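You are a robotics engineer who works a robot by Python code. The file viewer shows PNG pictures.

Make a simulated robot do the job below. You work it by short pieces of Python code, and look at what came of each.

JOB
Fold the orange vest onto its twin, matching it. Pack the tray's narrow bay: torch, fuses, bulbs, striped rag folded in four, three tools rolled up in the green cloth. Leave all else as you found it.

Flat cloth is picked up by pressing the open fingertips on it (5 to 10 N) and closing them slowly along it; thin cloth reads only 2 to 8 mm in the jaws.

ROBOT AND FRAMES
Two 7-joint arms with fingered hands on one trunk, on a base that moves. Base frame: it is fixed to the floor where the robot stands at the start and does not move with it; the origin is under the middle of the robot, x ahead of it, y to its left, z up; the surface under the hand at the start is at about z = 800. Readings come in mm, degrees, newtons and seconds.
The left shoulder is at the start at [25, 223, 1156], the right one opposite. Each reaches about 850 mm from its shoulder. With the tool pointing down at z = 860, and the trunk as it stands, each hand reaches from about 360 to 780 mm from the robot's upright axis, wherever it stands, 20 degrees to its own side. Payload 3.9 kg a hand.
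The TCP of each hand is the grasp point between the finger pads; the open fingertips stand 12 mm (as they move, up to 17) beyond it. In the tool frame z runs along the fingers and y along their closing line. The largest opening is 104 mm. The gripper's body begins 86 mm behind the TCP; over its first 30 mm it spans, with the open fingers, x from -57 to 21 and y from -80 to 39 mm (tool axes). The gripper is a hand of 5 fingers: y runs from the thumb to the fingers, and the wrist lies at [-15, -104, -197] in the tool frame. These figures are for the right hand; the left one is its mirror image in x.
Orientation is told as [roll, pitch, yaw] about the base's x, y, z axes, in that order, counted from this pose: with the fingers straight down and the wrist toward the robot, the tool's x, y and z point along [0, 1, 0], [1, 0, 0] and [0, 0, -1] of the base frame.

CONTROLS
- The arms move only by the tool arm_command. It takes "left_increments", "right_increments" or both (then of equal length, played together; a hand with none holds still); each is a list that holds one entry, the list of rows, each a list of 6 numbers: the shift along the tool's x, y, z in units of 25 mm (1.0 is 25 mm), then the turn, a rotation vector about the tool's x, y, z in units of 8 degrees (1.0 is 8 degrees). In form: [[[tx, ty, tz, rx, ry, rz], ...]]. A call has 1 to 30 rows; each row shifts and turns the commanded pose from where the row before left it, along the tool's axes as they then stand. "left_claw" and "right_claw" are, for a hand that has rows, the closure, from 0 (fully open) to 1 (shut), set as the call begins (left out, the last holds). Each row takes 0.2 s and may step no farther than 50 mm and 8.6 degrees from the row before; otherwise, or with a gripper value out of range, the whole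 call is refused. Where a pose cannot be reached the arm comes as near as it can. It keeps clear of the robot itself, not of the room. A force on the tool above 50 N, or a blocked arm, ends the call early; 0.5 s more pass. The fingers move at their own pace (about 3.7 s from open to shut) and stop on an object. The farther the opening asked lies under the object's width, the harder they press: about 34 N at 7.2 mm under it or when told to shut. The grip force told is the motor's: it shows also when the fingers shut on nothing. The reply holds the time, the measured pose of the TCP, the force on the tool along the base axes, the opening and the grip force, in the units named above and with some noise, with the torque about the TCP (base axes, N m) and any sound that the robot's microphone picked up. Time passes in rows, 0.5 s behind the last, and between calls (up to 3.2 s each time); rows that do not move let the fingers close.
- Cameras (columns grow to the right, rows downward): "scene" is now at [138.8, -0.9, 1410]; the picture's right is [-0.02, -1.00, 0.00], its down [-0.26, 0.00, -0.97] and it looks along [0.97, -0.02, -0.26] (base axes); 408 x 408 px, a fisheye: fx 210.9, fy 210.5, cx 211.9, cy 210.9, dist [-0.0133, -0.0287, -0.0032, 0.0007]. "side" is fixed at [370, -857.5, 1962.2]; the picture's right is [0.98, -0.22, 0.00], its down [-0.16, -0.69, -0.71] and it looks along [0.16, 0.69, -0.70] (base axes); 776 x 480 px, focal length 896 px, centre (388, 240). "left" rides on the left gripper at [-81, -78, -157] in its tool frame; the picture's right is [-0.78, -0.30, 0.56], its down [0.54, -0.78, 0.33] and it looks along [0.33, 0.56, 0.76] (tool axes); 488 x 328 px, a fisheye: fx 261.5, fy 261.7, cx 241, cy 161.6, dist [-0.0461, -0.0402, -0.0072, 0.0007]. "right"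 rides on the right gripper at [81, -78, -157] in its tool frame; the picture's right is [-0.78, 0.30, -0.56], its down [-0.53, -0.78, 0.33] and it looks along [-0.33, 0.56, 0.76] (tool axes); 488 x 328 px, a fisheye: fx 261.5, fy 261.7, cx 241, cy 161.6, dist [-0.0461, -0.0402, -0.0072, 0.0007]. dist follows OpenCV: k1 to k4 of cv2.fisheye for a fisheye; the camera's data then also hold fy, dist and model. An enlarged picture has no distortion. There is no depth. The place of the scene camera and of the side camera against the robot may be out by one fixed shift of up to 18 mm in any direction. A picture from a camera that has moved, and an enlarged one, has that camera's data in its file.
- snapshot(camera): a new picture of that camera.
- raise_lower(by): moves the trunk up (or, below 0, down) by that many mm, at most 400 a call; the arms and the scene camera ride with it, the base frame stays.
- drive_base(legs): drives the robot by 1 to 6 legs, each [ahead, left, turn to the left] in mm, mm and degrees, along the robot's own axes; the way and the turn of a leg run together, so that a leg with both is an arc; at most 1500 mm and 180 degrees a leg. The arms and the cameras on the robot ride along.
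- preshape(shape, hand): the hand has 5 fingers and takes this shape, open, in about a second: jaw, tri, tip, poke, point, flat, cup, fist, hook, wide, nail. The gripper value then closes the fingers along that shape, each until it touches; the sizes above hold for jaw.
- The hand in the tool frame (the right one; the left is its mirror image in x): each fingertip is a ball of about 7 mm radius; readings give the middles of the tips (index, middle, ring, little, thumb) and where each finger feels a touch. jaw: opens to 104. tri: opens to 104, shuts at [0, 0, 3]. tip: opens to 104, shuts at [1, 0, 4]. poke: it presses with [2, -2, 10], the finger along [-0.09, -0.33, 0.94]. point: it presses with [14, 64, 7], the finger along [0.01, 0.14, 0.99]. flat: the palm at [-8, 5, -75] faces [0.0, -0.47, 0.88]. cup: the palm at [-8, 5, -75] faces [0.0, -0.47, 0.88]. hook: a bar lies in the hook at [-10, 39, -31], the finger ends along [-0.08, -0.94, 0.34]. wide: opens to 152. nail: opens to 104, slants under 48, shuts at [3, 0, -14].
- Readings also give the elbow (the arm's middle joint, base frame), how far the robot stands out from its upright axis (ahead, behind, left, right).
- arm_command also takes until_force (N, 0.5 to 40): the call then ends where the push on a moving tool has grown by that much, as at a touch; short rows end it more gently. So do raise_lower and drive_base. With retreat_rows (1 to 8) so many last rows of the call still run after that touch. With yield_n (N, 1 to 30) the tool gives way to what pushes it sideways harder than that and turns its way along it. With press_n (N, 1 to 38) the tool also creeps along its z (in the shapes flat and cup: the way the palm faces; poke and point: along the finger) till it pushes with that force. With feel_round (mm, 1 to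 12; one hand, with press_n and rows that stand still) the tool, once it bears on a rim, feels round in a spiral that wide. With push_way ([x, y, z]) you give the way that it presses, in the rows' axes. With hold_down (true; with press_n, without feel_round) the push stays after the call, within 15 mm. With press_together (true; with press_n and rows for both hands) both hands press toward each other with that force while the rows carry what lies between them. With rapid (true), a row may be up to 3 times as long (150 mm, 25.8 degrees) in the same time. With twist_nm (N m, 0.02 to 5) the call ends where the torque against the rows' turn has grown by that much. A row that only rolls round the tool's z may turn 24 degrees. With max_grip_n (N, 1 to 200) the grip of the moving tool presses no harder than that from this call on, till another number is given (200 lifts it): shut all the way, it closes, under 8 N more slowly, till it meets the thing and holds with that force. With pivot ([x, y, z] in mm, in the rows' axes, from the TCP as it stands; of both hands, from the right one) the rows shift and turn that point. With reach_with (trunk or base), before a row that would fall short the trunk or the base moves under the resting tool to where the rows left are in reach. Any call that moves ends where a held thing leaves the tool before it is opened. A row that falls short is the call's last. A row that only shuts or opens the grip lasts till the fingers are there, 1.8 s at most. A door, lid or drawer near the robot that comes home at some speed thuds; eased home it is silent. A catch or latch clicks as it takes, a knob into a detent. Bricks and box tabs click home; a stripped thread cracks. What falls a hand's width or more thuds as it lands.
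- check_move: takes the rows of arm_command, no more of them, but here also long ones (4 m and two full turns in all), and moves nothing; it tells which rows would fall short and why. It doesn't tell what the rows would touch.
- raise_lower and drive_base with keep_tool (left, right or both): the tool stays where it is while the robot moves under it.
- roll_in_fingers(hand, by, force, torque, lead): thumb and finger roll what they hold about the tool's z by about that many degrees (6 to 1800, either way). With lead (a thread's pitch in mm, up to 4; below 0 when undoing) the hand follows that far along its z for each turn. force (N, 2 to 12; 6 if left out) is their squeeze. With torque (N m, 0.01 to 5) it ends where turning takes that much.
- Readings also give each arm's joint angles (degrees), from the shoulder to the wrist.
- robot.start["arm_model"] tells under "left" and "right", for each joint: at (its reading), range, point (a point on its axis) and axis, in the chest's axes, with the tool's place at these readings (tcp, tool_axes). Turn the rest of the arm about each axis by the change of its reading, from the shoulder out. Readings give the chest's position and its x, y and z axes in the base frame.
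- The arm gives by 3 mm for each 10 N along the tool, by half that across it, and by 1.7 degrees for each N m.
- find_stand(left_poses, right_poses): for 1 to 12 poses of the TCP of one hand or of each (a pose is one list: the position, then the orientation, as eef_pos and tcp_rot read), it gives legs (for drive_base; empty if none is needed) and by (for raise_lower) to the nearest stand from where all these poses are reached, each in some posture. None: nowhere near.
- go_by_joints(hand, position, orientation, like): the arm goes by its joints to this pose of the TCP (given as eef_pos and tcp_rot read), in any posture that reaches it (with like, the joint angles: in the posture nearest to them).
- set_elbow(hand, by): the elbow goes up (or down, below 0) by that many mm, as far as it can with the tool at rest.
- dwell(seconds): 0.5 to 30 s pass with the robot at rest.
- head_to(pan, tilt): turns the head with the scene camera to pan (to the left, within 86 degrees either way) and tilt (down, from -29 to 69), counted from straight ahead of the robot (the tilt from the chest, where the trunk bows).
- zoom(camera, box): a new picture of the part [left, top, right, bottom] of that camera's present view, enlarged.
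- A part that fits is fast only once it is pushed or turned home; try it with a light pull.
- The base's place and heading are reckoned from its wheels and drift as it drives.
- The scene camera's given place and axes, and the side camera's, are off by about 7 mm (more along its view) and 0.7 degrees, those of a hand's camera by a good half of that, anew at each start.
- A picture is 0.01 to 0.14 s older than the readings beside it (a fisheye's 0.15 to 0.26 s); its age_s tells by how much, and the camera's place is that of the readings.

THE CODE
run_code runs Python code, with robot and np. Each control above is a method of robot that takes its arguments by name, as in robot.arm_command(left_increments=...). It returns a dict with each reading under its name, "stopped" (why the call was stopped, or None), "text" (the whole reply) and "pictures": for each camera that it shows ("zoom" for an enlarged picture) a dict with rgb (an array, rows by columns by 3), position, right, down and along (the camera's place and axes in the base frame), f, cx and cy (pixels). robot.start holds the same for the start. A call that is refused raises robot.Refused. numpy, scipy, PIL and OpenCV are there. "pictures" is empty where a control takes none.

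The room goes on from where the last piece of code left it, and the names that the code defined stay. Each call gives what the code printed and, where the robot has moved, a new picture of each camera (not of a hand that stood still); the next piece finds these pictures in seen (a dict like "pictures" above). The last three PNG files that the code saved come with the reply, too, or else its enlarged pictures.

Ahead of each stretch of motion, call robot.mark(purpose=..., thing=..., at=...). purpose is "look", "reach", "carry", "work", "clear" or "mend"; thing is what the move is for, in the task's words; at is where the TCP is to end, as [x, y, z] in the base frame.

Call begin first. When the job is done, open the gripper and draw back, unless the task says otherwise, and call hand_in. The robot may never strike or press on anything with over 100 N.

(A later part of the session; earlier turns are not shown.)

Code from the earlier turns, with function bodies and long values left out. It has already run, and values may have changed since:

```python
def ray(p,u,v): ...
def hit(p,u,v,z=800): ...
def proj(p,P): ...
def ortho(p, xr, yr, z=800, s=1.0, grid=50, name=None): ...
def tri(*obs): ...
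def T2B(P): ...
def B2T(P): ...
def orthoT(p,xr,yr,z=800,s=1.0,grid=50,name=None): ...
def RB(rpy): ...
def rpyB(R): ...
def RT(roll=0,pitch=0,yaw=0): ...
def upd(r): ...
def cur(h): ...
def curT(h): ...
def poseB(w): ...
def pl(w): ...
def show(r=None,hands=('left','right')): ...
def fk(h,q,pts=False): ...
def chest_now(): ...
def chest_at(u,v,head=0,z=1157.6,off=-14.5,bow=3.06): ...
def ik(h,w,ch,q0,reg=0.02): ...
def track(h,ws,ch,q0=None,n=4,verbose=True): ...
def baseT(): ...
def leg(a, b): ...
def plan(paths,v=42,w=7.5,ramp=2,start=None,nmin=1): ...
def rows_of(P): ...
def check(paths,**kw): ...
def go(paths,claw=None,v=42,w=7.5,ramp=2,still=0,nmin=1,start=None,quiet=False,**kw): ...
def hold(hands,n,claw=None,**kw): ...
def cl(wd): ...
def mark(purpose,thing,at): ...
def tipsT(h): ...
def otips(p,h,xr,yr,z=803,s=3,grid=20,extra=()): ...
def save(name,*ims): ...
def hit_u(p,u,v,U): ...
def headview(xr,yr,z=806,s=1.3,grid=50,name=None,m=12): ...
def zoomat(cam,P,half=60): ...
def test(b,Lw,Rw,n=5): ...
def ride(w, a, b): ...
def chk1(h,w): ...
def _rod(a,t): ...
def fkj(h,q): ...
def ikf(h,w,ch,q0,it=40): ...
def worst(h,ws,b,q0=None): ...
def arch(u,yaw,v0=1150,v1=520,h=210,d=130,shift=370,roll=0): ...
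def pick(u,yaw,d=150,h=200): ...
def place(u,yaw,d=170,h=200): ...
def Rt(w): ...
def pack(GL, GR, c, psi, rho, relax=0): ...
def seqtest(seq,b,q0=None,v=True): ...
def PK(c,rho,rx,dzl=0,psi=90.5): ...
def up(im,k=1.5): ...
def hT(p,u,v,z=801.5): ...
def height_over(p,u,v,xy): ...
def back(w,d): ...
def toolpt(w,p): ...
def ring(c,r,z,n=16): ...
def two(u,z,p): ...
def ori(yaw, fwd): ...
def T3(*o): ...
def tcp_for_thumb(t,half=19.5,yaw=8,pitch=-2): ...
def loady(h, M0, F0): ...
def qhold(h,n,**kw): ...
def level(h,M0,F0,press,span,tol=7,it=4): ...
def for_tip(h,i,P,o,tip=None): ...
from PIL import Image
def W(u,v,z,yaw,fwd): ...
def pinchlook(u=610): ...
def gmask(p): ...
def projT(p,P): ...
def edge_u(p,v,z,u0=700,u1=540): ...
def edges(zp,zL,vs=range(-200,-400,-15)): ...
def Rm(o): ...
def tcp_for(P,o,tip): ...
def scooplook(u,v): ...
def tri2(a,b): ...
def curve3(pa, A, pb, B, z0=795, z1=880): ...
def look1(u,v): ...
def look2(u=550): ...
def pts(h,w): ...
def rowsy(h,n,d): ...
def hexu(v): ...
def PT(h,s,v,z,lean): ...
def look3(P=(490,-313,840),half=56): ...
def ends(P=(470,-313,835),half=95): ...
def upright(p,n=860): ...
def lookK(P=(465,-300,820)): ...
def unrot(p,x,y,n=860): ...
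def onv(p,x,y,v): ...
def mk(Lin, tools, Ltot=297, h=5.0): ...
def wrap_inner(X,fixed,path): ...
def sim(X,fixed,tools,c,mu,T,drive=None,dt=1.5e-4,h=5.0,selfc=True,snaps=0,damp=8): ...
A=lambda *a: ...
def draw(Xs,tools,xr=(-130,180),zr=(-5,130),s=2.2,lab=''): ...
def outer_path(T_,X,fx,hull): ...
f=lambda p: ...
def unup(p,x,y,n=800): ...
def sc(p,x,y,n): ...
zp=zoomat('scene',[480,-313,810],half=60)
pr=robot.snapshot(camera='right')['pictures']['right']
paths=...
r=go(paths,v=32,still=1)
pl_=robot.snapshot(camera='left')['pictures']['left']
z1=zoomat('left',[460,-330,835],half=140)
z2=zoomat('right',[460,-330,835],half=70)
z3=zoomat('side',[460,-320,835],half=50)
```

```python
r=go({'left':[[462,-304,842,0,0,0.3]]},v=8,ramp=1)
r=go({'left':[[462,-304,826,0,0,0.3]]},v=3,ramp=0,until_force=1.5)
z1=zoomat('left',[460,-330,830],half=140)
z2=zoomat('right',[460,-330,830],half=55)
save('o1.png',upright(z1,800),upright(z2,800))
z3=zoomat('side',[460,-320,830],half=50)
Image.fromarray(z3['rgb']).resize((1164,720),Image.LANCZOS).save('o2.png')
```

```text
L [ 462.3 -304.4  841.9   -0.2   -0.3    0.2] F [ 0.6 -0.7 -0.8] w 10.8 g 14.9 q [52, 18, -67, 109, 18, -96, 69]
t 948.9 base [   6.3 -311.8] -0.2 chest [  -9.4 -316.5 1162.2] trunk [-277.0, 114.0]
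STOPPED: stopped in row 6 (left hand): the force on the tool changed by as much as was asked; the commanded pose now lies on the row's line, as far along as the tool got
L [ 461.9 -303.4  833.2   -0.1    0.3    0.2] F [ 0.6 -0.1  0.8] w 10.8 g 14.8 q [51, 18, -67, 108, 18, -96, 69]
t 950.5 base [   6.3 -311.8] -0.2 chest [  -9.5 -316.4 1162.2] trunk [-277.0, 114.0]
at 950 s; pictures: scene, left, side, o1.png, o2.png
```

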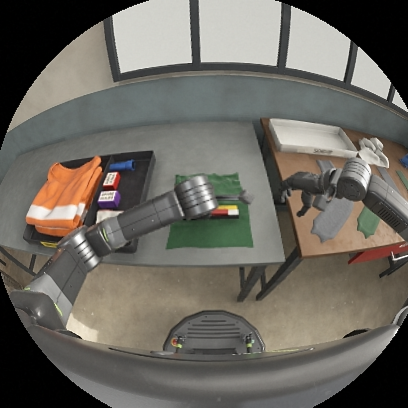

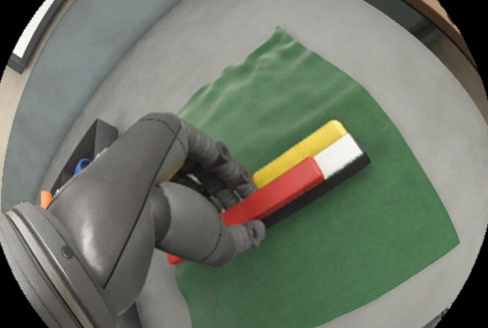

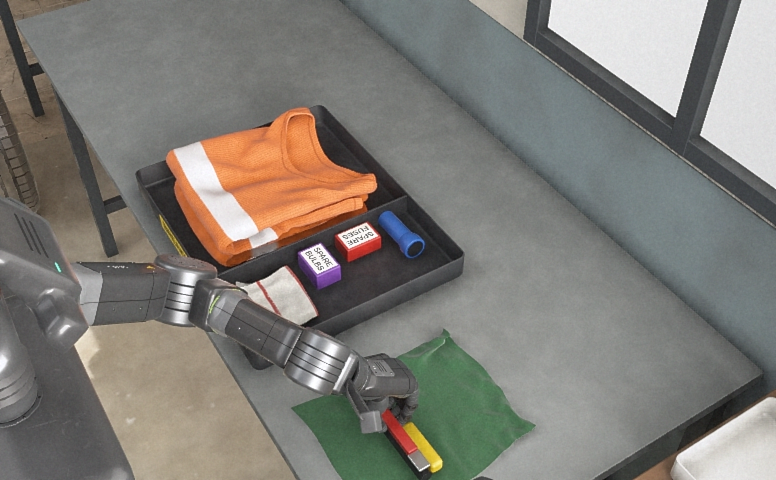

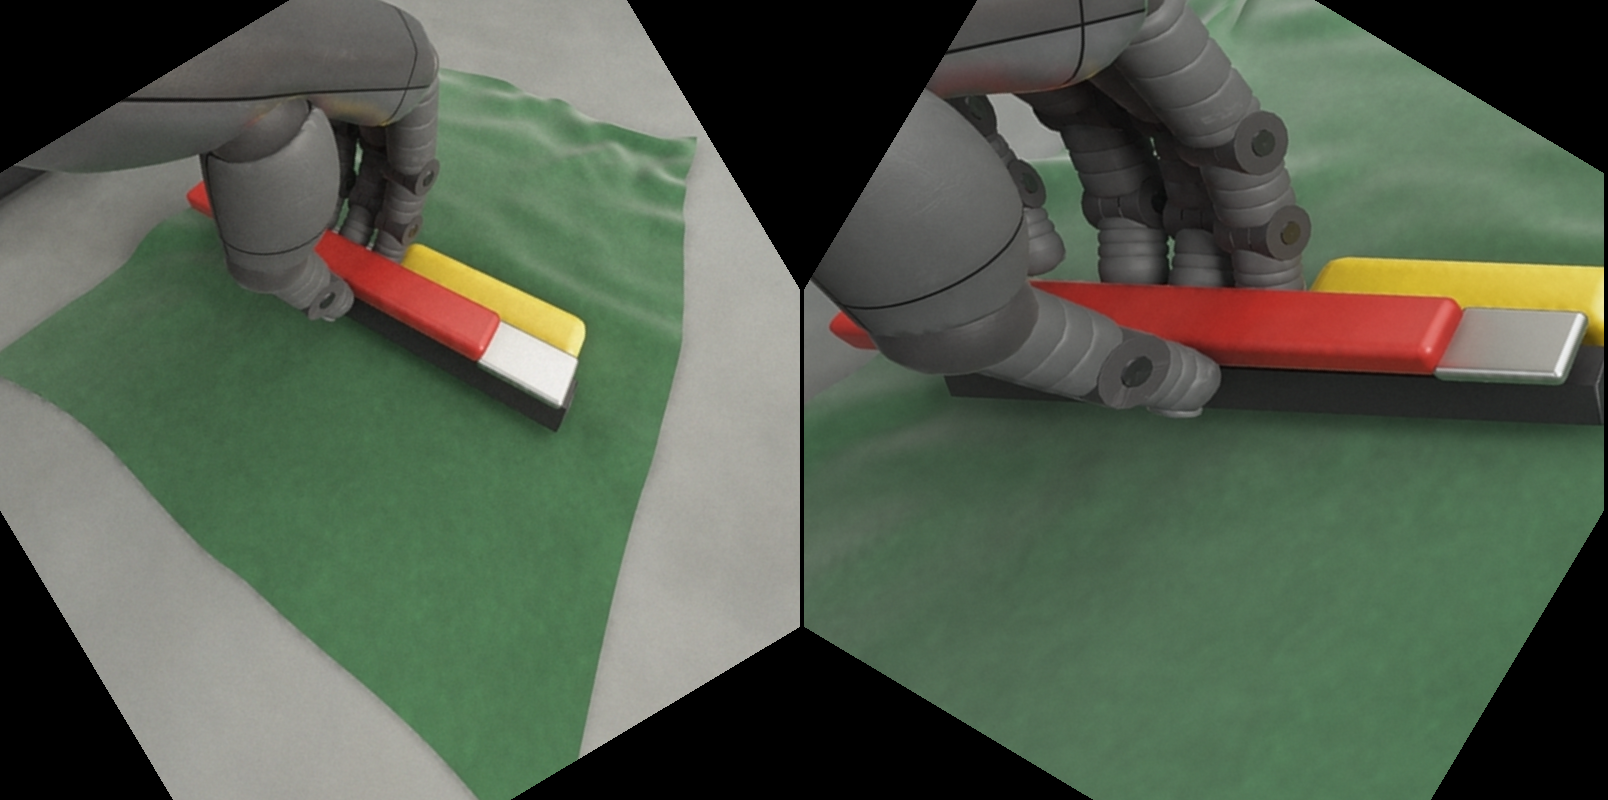

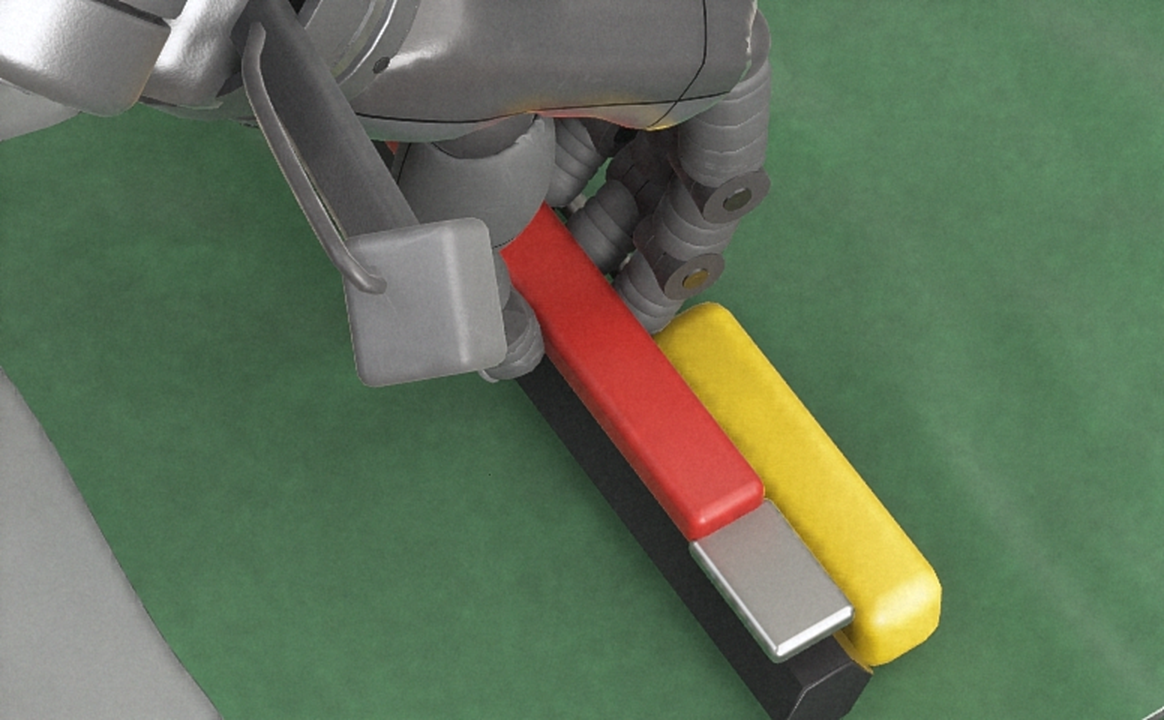

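```python
r=go({'left':[[462,-298,833,0,0,0.3],[462,-298,826,0,0,0.3]]},v=3,ramp=0,until_force=1.5)
r=hold(['left'],4,claw={'left':cl(26)})
z1=zoomat('left',[460,-330,830],half=140)
z2=zoomat('right',[460,-330,830],half=55)
save('o1.png',upright(z1,800),upright(z2,800))
z3=zoomat('side',[460,-320,830],half=50)
Image.fromarray(z3['rgb']).resize((1164,720),Image.LANCZOS).save('o2.png')
```

```text
STOPPED: stopped in row 4 (left hand): the force on the tool changed by as much as was asked; the commanded pose now lies on the row's line, as far along as the tool got
L [ 462.  -298.6  832.9   -0.1   -0.2    0.7] F [ 0.6 -0.7  0.7] w 10.8 g 14.8 q [50, 19, -67, 109, 17, -96, 69]
t 951.8 base [   6.3 -311.8] -0.2 chest [  -9.5 -316.4 1162.2] trunk [-277.0, 114.0]
L [ 462.2 -298.6  833.    -0.1   -0.2    0.7] F [ 0.4 -0.3  0.3] w 24.6 g 0.2 q [50, 19, -67, 109, 17, -96, 69]
t 953.6 base [   6.3 -311.8] -0.2 chest [  -9.5 -316.4 1162.2] trunk [-277.0, 114.0]
at 954 s; pictures: scene, left, side, o1.png, o2.png
```

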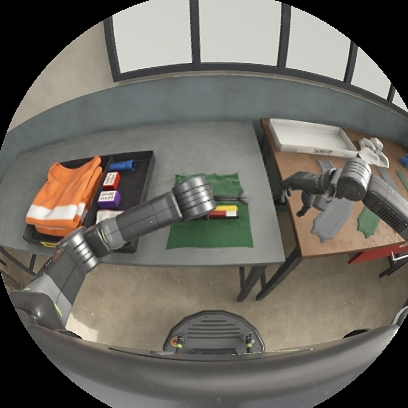

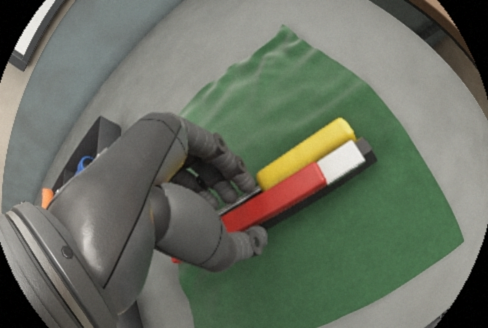

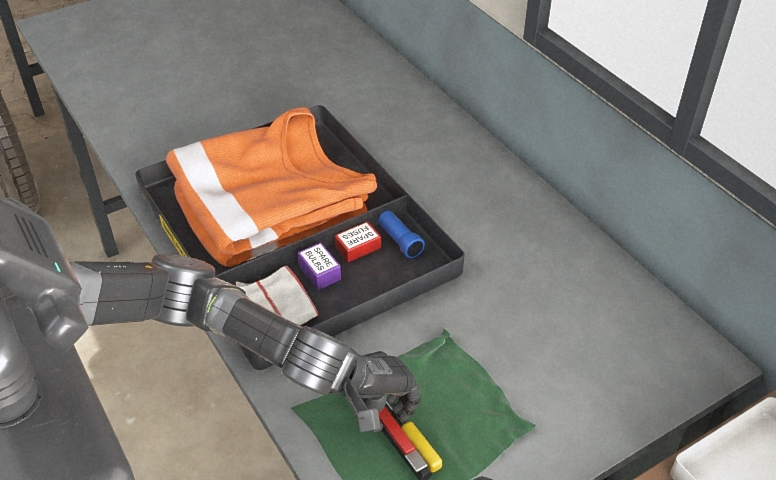

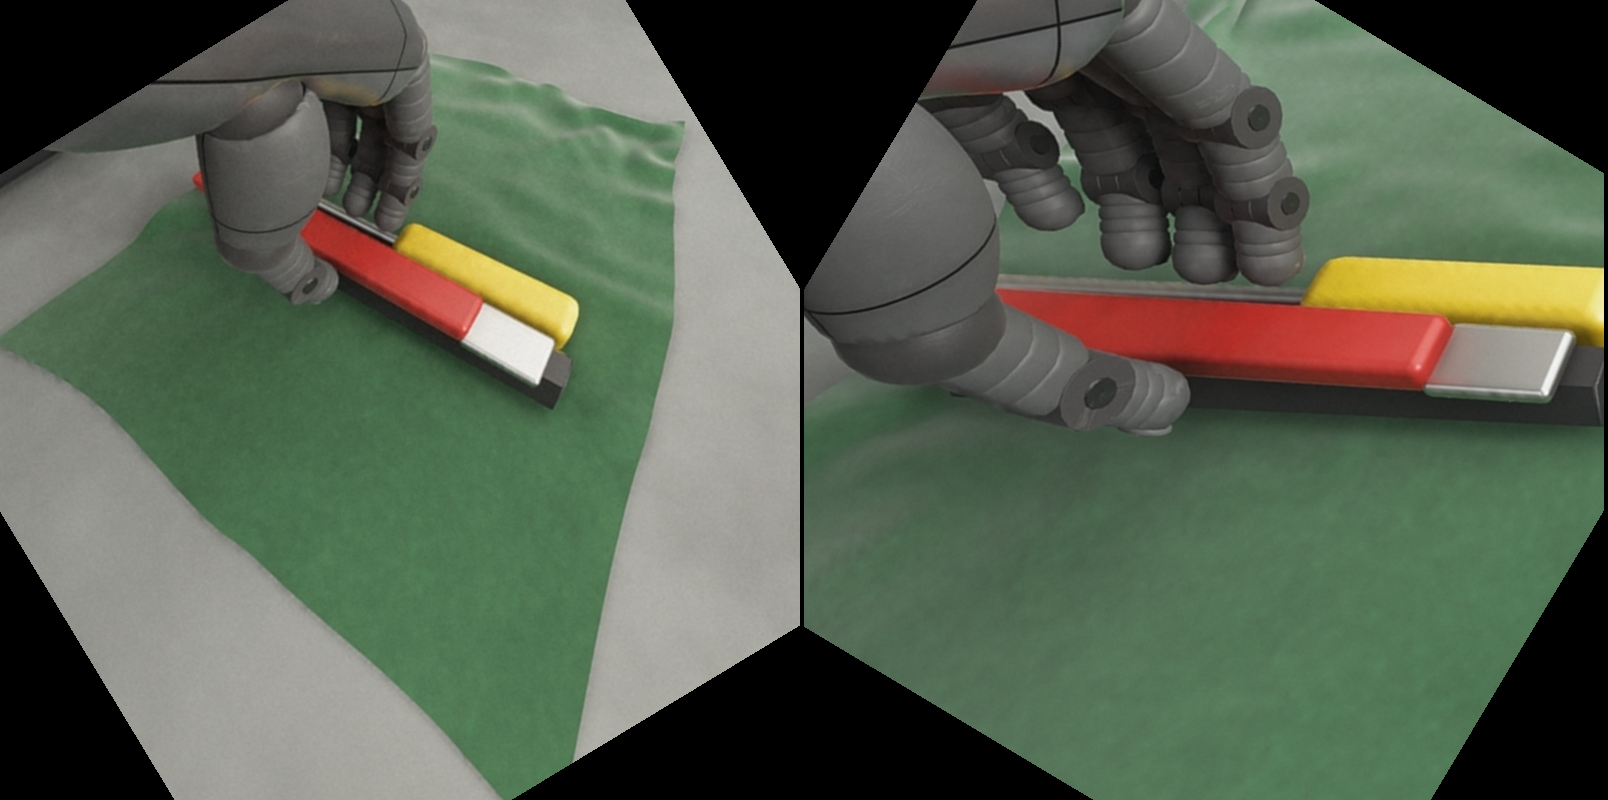

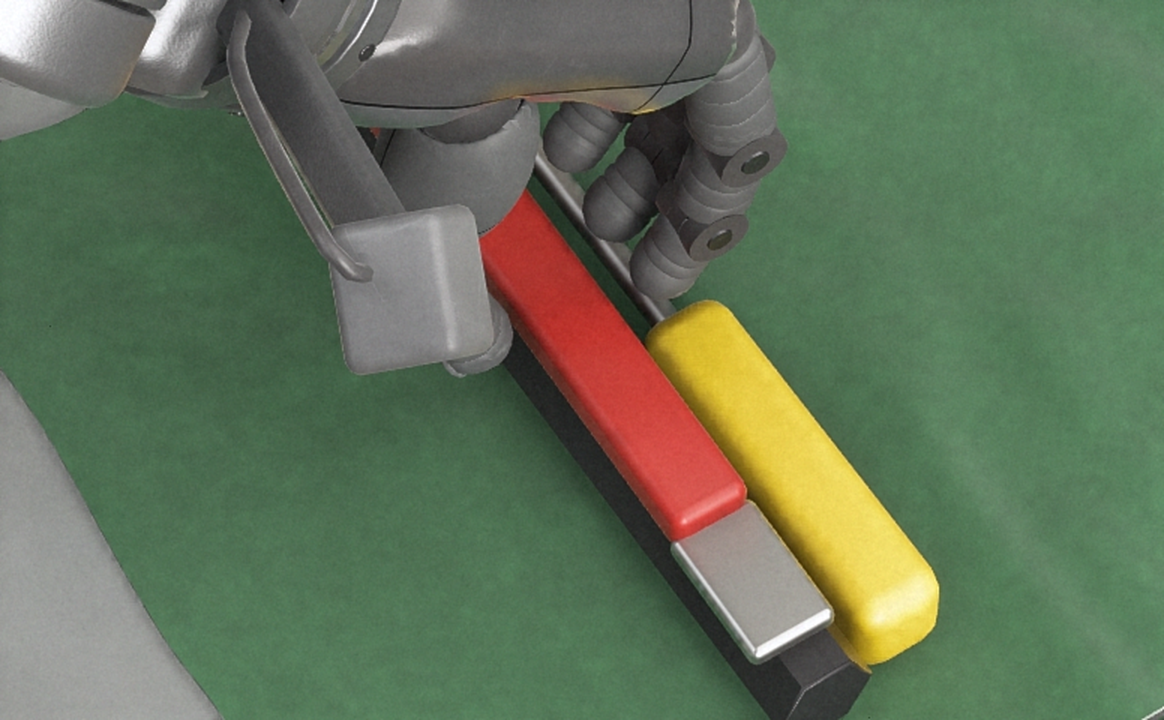

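```python
r=go({'left':[[462,-298,856,0,0,0],[448,-280,872,0,0,-3]]},v=16,ramp=1,max_grip_n=200)
mark('reach','green cloth, near edge',[374,-222,813])
paths={'left':[[415,-245,872,0,0,-8],[380,-224,856,0,0,-12],[374,-222,836,0,0,-12]],
       'right':[[415,-480,880,0,0,24],[382,-412,858,0,0,14],[375,-402,836,0,0,12]]}
check(paths,v=30)
print(pts('left',paths['left'][-1]),pts('right',paths['right'][-1]))
```

```text
L [ 448.1 -280.3  871.9    0.1   -0.2   -3.1] F [ 0.3 -0.2  0.2] w 24.6 g 0.1 q [52, 23, -63, 117, 22, -99, 66]
t 955.0 base [   6.3 -311.8] -0.2 chest [  -9.7 -316.3 1162.2] trunk [-277.0, 114.0]
8 rows; every row is in reach
left fingertips at the last pose, as now bent (base frame): [[446.0, -95.0, 832.0], [444.0, -78.0, 832.0], [442.0, -63.0, 836.0], [442.0, -46.0, 848.0], [403.0, -94.0, 833.0]]
right fingertips at the last pose, as now bent (base frame): [[507.0, -241.0, 831.0], [516.0, -256.0, 832.0], [524.0, -270.0, 836.0], [534.0, -281.0, 849.0], [456.0, -278.0, 833.0]]
{'cam': [281, -285, 993], 'wrist': [275, -186, 1033], 'thumb': [315, -210, 901], 'knuck': [411, -240, 906], 'little': [419, -180, 896]} {'cam': [282, -339, 993], 'wrist': [276, -438, 1033], 'thumb': [316, -414, 901], 'knuck': [412, -384, 906], 'little': [420, -444, 896]}
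at 955 s; pictures: scene, left, side
```

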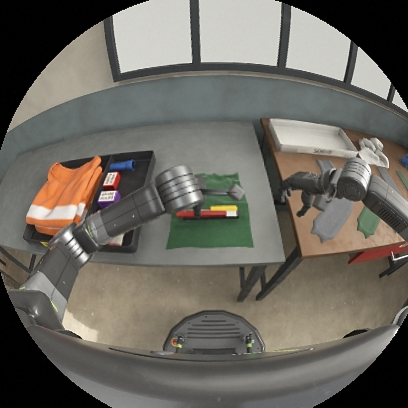

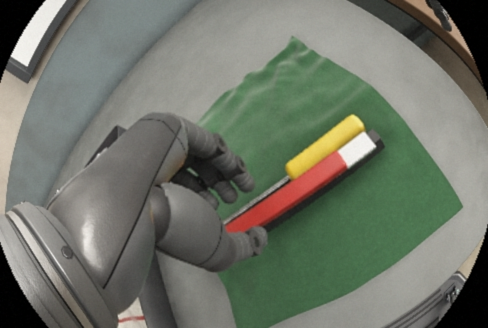

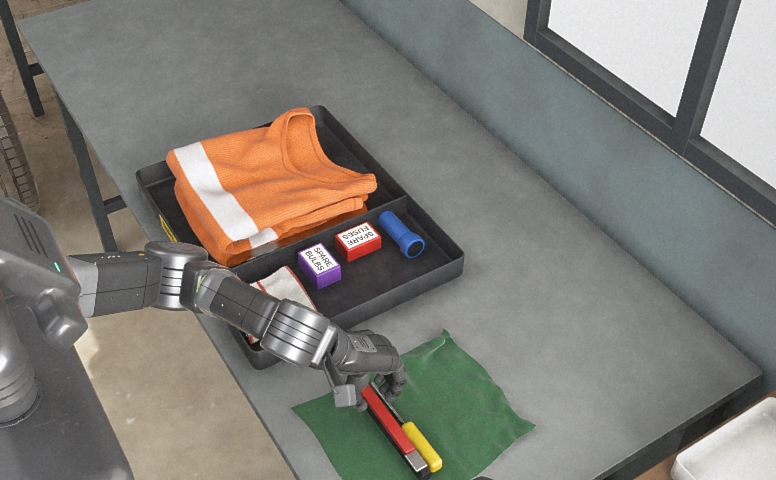

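```python
paths={'left':[[415,-243,872,0,0,-8],[380,-222,856,0,0,-12],[374,-220,832,0,0,-12]],
       'right':[[415,-480,880,0,0,24],[382,-413,858,0,0,14],[375,-404,832,0,0,12]]}
r=go(paths,v=28,claw={'left':cl(36),'right':cl(36)})
pl_=robot.snapshot(camera='left')['pictures']['left'];pr=robot.snapshot(camera='right')['pictures']['right']
save('o1.png',otips(pl_,'left',(320,510),(-330,-160),z=803,s=4,grid=10),otips(pr,'right',(320,510),(-460,-290),z=803,s=4,grid=10))
```

```text
L [ 374.3 -219.5  832.5    0.2    0.1  -12.3] F [ 0.6 -0.1  0.2] w 32.9 g 0.0 q [42, 40, -65, 132, 20, -89, 62]
R [ 375.6 -403.8  832.7   -0.2    0.1   12.3] F [-0.1 -0.3  0.3] w 34.5 g 0.0 q [50, 40, -74, 131, 22, -88, 68]
t 957.8 base [   6.3 -311.8] -0.2 chest [ -10.  -314.9 1162.3] trunk [-277.0, 114.0]
at 958 s; pictures: scene, right, left, side, o1.png
```

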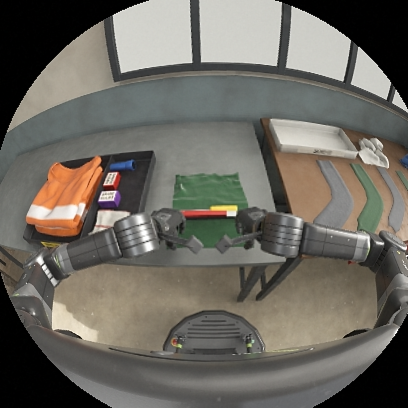

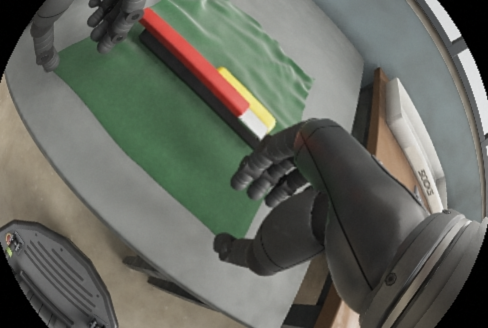

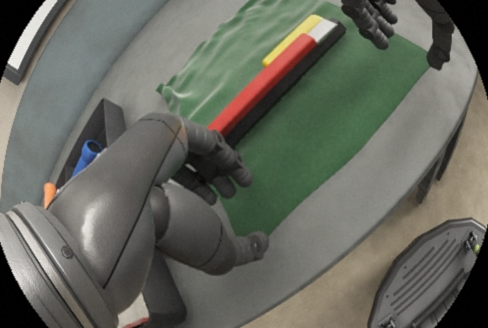

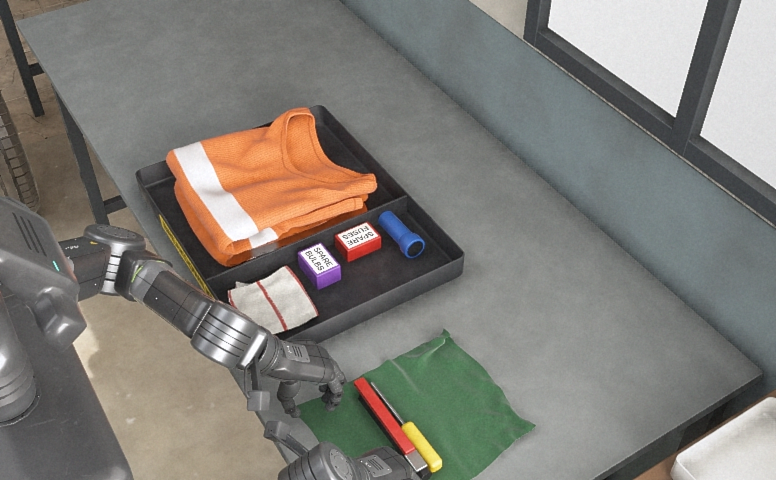

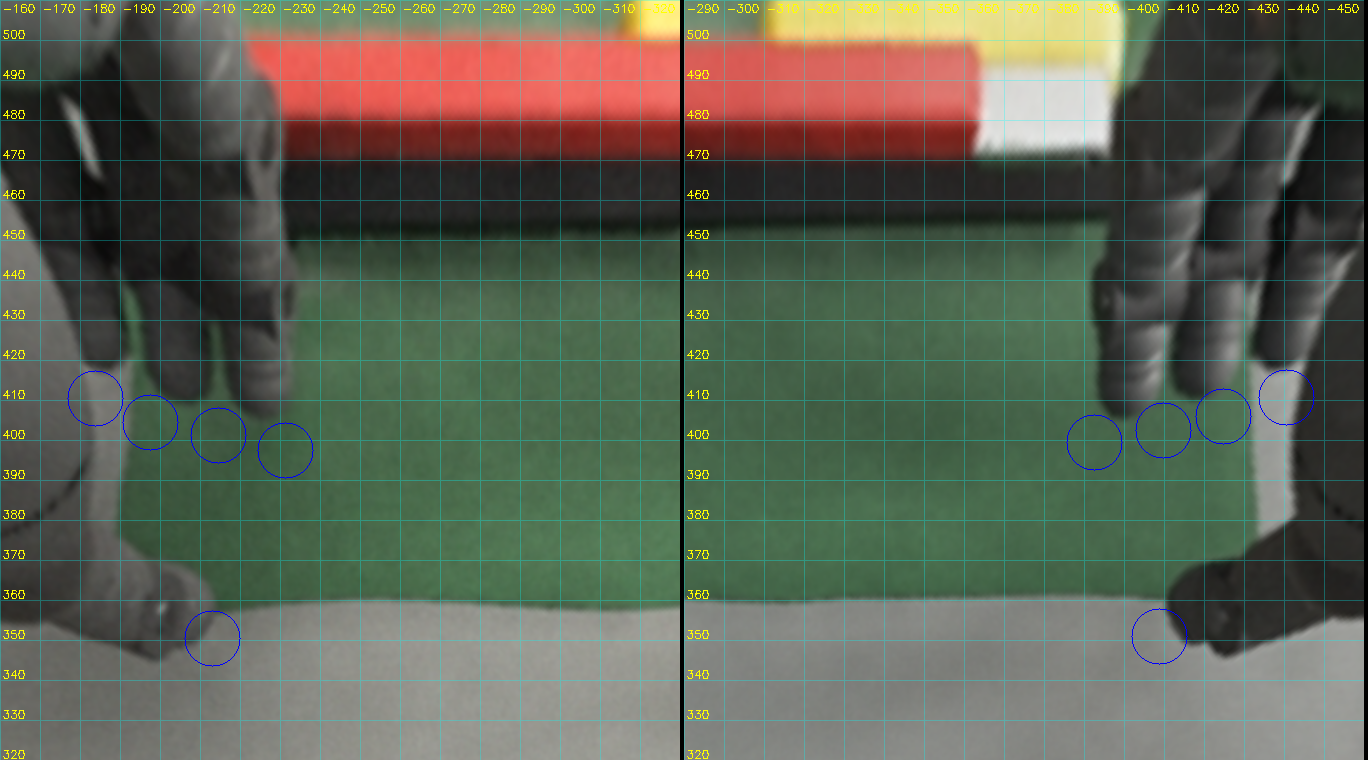

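```python
r=go({'left':[[371,-220,816,0,0,-12]],'right':[[374.5,-404,816,0,0,12]]},v=8,ramp=1)
r=hold(['left','right'],5,press_n=8)
mark('work','green cloth, pinch the near edge',[380,-220,812])
r=upd(robot.arm_command(left_increments=[rowsy('left',5,7)],right_increments=[rowsy('right',5,7)],left_claw=float(cl(16)),right_claw=float(cl(16)),press_n=7)); show(r)
z1=zoomat('left',[380,-225,812],half=70)
z2=zoomat('right',[380,-400,812],half=70)
save('o1.png',upright(z1,800),upright(z2,800))
z1=zoomat('right',[380,-220,812],half=45)
z2=zoomat('left',[380,-404,812],half=45)
save('o2.png',upright(z1,800),upright(z2,800))
```

```text
L [ 370.8 -220.5  815.4   -0.3    0.   -11.8] F [ 0.6 -0.2  0.4] w 32.9 g 0.1 q [39, 40, -66, 131, 18, -87, 63]
R [ 374.  -404.7  815.2    0.2    0.    11.8] F [ 0.1 -0.3  0.3] w 34.5 g 0.1 q [48, 40, -75, 130, 20, -85, 69]
t 959.0 base [   6.3 -311.8] -0.2 chest [ -10.2 -315.  1162.3] trunk [-277.0, 114.0]
L [ 371.1 -220.9  811.8   -0.3   -0.2  -11.8] F [1.  0.5 7.7] w 36.1 g 0.1 q [39, 40, -66, 131, 17, -86, 63]
R [ 374.7 -403.9  812.1    0.3   -0.5   11.8] F [-0.1 -1.3  7.4] w 38.0 g 0.0 q [47, 40, -75, 130, 19, -84, 69]
t 960.5 base [   6.3 -311.8] -0.2 chest [ -11.2 -315.  1162.3] trunk [-277.0, 114.0]
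STOPPED: stopped in row 5 (left hand): the held thing left the tool; the commanded pose is now the measured one
L [ 376.1 -222.6  812.    -0.3   -0.2  -11.8] F [-0.8  0.7  6.6] w 15.9 g 0.1 q [39, 39, -66, 130, 17, -86, 63]
R [ 379.3 -402.5  811.6    0.3   -0.1   11.8] F [ 0.3 -0.   0.8] w 12.2 g 12.7 q [48, 40, -75, 129, 20, -84, 68]
t 962.0 base [   6.3 -311.8] -0.2 chest [ -10.7 -314.9 1162.3] trunk [-277.0, 114.0]
at 962 s; pictures: scene, right, left, side, o1.png, o2.png
```

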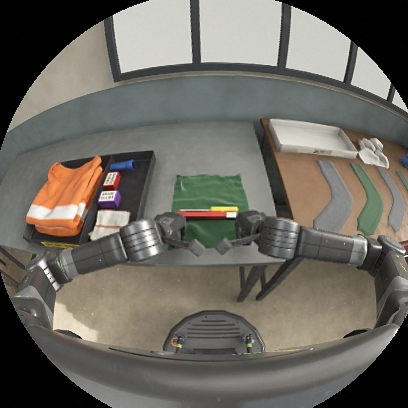

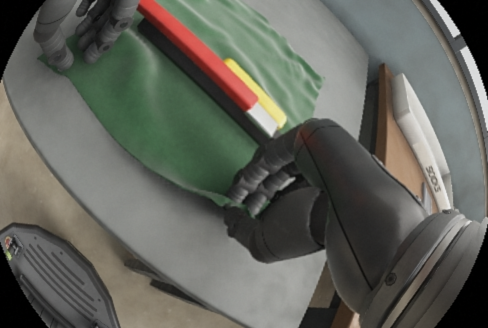

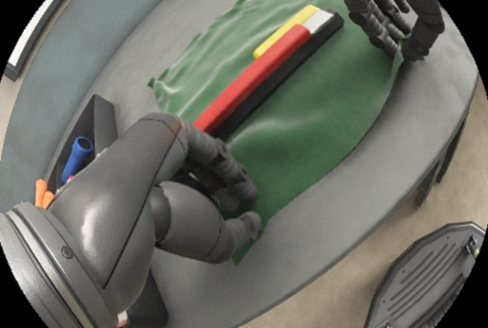

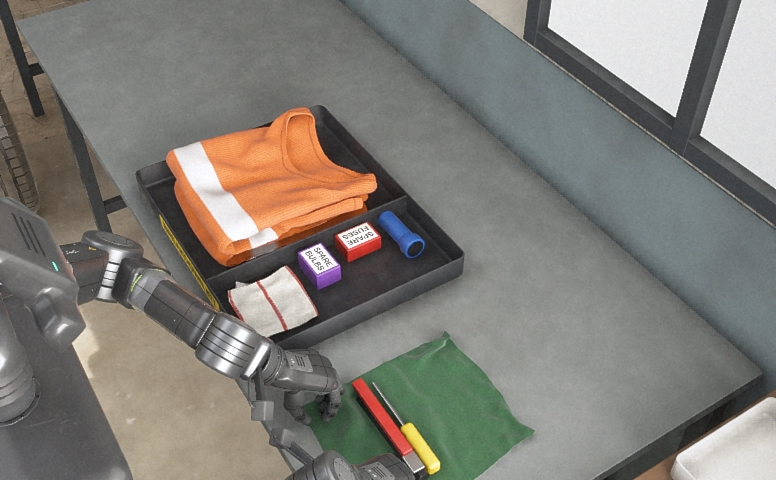

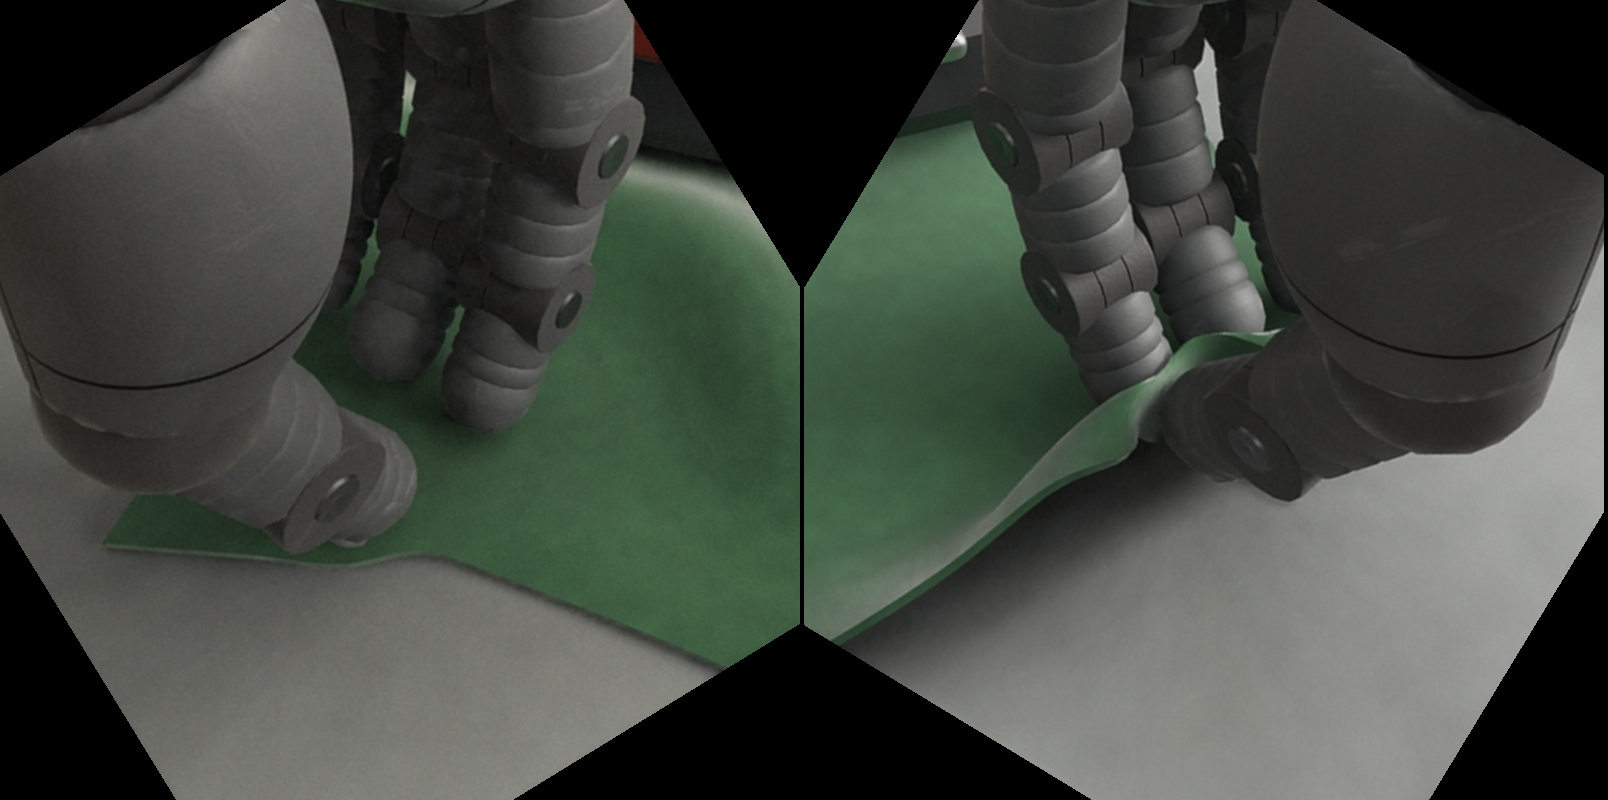

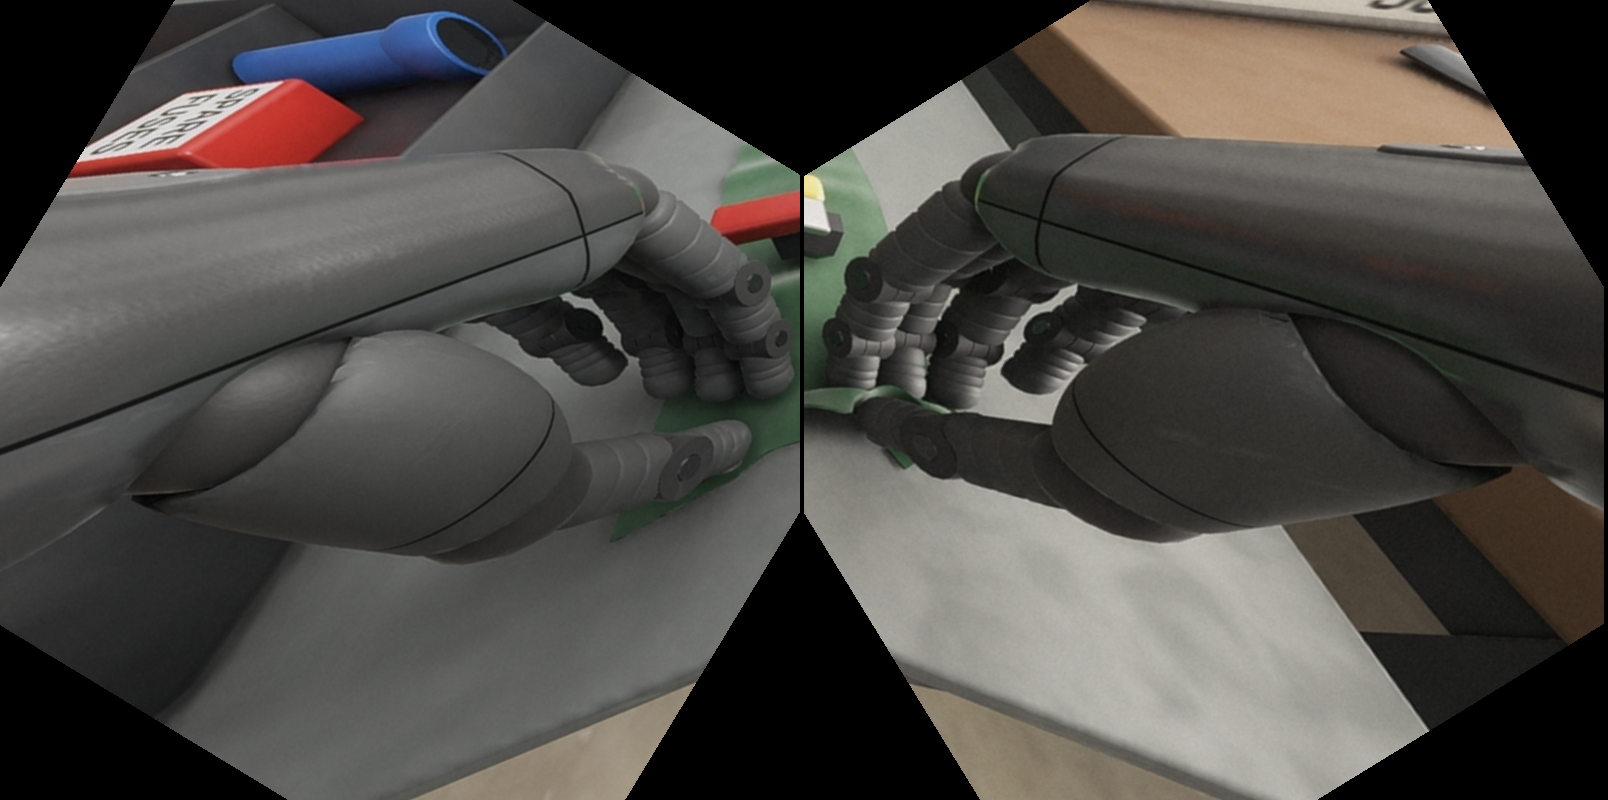

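```python
r=hold(['right'],4,claw={'right':1.0},press_n=3)
mark('mend','green cloth, near edge, left pinch again',[368,-222,813])
r=go({'left':[[376,-222.6,824,0,0,-12]]},v=6,ramp=0)
r=go({'left':[[366,-222,824,0,-4,-12]]},v=4,ramp=0,claw={'left':cl(38)},still=2)
pl_=robot.snapshot(camera='left')['pictures']['left']
z1=zoomat('left',[365,-225,806],half=70)
z2=zoomat('right',[360,-230,806],half=40)
save('o1.png',upright(z1,800),upright(z2,800))
Image.fromarray(otips(pl_,'left',(320,480),(-330,-160),z=803,s=4,grid=10)).save('o2.png')
print(tipsT('left'))
```

```text
R [ 379.6 -402.3  812.2    0.3   -0.1   11.8] F [0.2 0.3 2.3] w 6.9 g 15.1 q [48, 40, -74, 129, 20, -84, 68]
t 963.8 base [   6.3 -311.8] -0.2 chest [ -10.6 -315.1 1162.3] trunk [-277.0, 114.0]
L [ 375.2 -221.7  821.6   -0.3    0.   -11.8] F [ 0.4 -0.3  0.1] w 13.8 g 0.1 q [40, 39, -65, 131, 19, -88, 62]
t 964.8 base [   6.3 -311.8] -0.2 chest [ -10.3 -314.9 1162.3] trunk [-277.0, 114.0]
L [ 366.4 -221.6  824.2    0.3   -4.1  -12.1] F [ 0.8 -0.2  0.3] w 34.3 g 0.0 q [38, 40, -67, 134, 12, -87, 64]
t 965.9 base [   6.3 -311.8] -0.2 chest [ -10.4 -314.9 1162.3] trunk [-277.0, 114.0]
[[ 390.  -233.5  822.3]
 [ 393.7 -216.4  822.7]
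 [ 398.2 -198.7  826.8]
 [ 403.5 -185.4  838. ]
 [ 339.8 -216.1  819.6]]
at 966 s; pictures: scene, right, left, side, o1.png, o2.png
```

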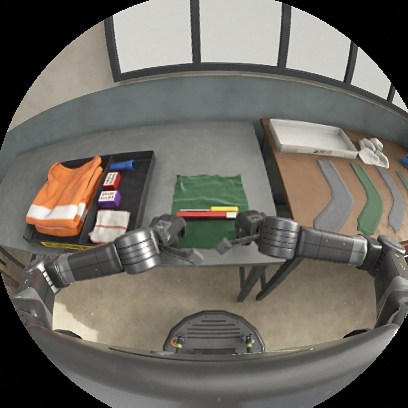

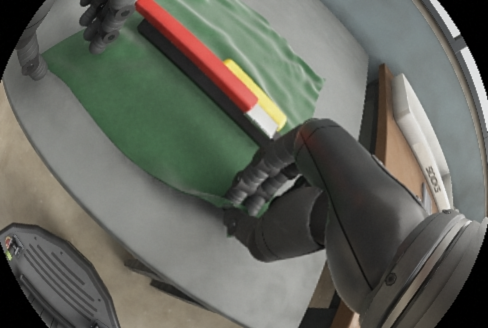

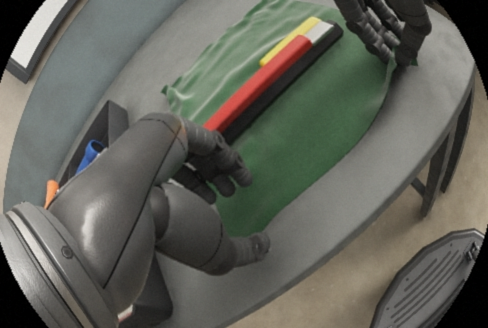

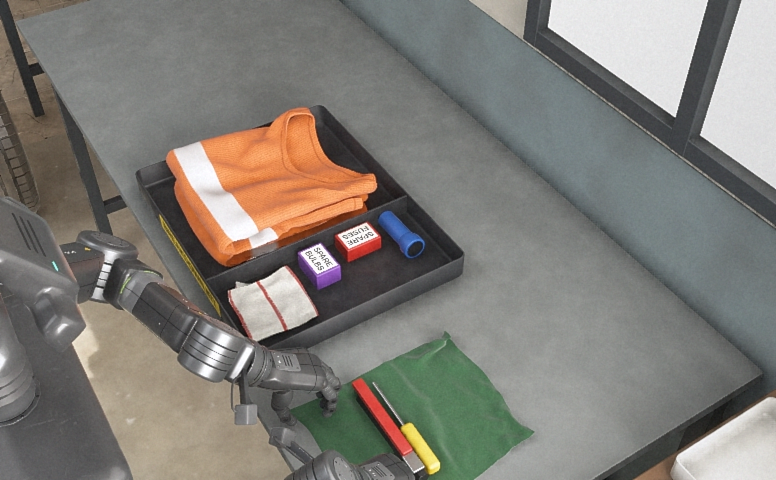

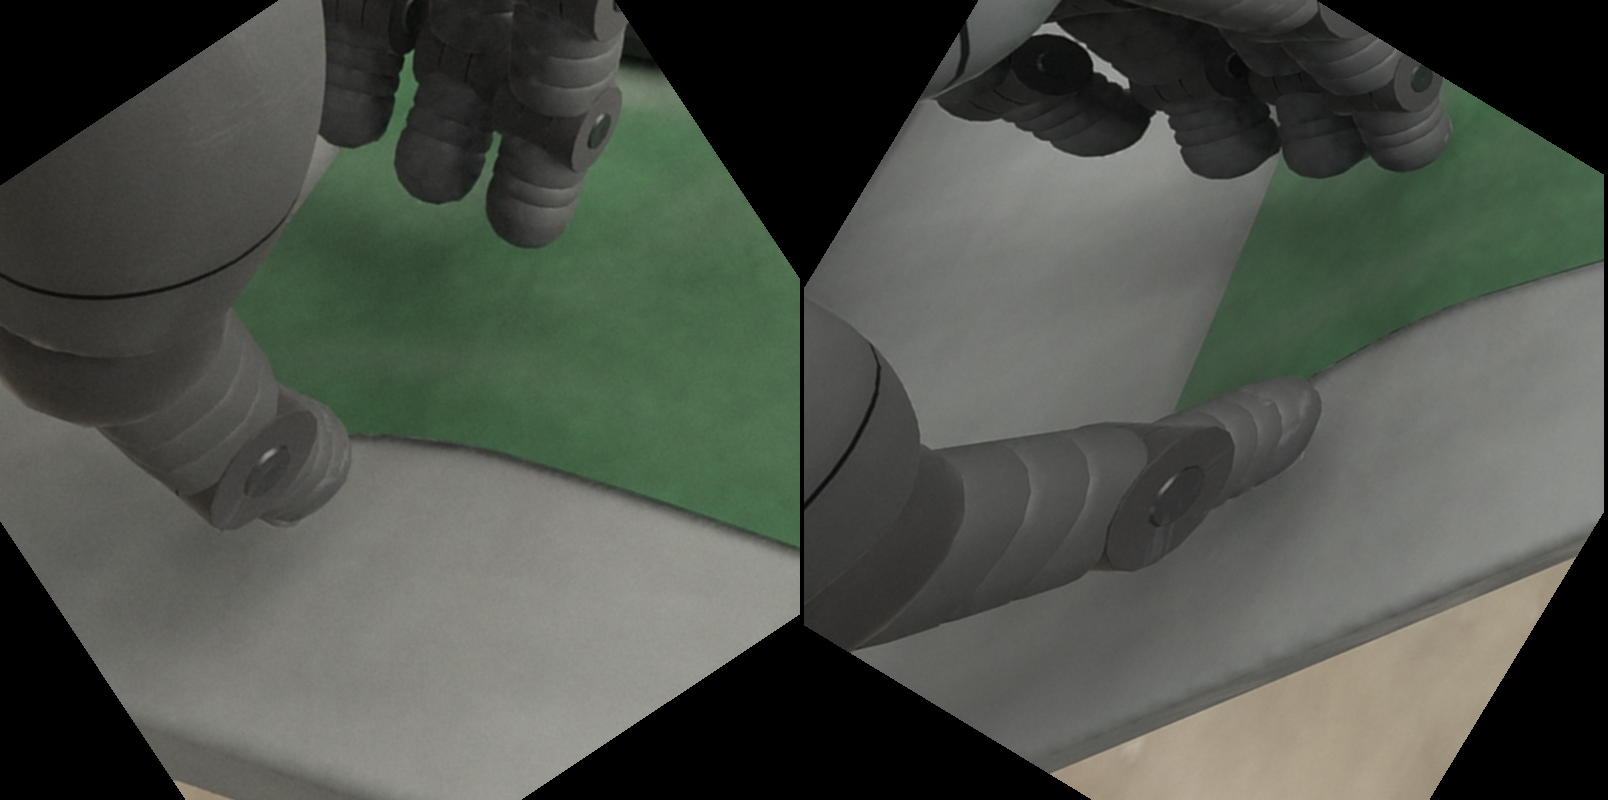

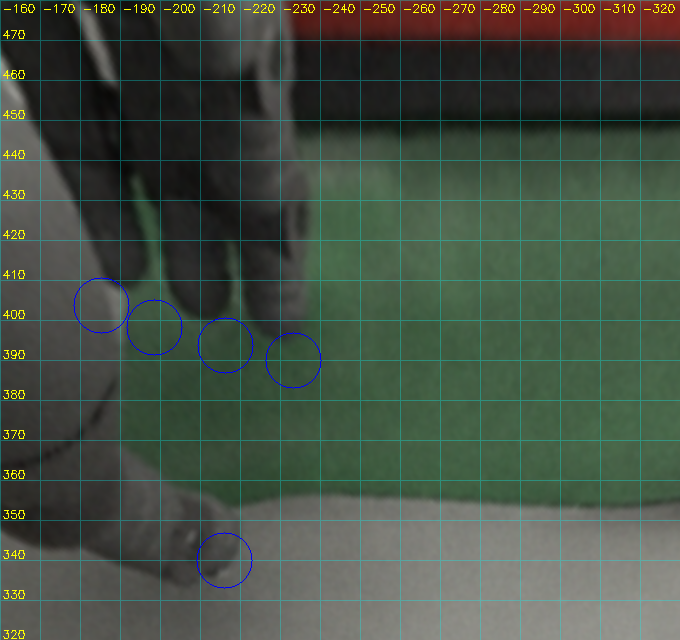

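```python
r=go({'left':[[369,-222,816,0,-4,-12]]},v=6,ramp=0)
r=hold(['left'],5,press_n=9)
print(tipsT('left'))
r=upd(robot.arm_command(left_increments=[rowsy('left',5,5)],left_claw=float(cl(16)),press_n=8)); show(r)
z1=zoomat('left',[375,-225,812],half=70)
z2=zoomat('right',[370,-220,812],half=45)
save('o1.png',upright(z1,800),upright(z2,800))
```

```text
L [ 369.  -221.7  815.8    0.3   -4.   -12.2] F [ 0.3 -0.1  0.5] w 34.3 g 0.1 q [37, 40, -67, 133, 11, -86, 64]
t 966.8 base [   6.3 -311.8] -0.2 chest [ -10.4 -314.9 1162.3] trunk [-277.0, 114.0]
L [ 369.4 -222.3  813.6    0.1   -3.7  -12.2] F [-0.1  0.   7.5] w 36.8 g 0.1 q [37, 40, -67, 132, 12, -85, 64]
t 968.0 base [   6.3 -311.8] -0.2 chest [ -10.8 -315.  1162.3] trunk [-277.0, 114.0]
[[ 392.9 -234.2  811.5]
 [ 396.7 -217.2  811.9]
 [ 401.3 -199.4  816. ]
 [ 406.7 -186.2  827.1]
 [ 342.9 -215.9  808.7]]
L [ 376.3 -224.1  812.8    0.1   -4.2  -12.1] F [ 3.3 -1.2  9.1] w 16.8 g 0.1 q [37, 40, -67, 131, 11, -84, 63]
R [ 379.6 -402.4  812.2    0.3   -0.1   11.8] F [-0.1  0.4  2.8] w 6.7 g 14.4 q [48, 40, -74, 129, 20, -84, 68]
t 969.6 base [   6.4 -311.8] -0.2 chest [ -10.5 -315.1 1162.5] trunk [-277.0, 114.0]
at 970 s; pictures: scene, left, side, o1.png
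```

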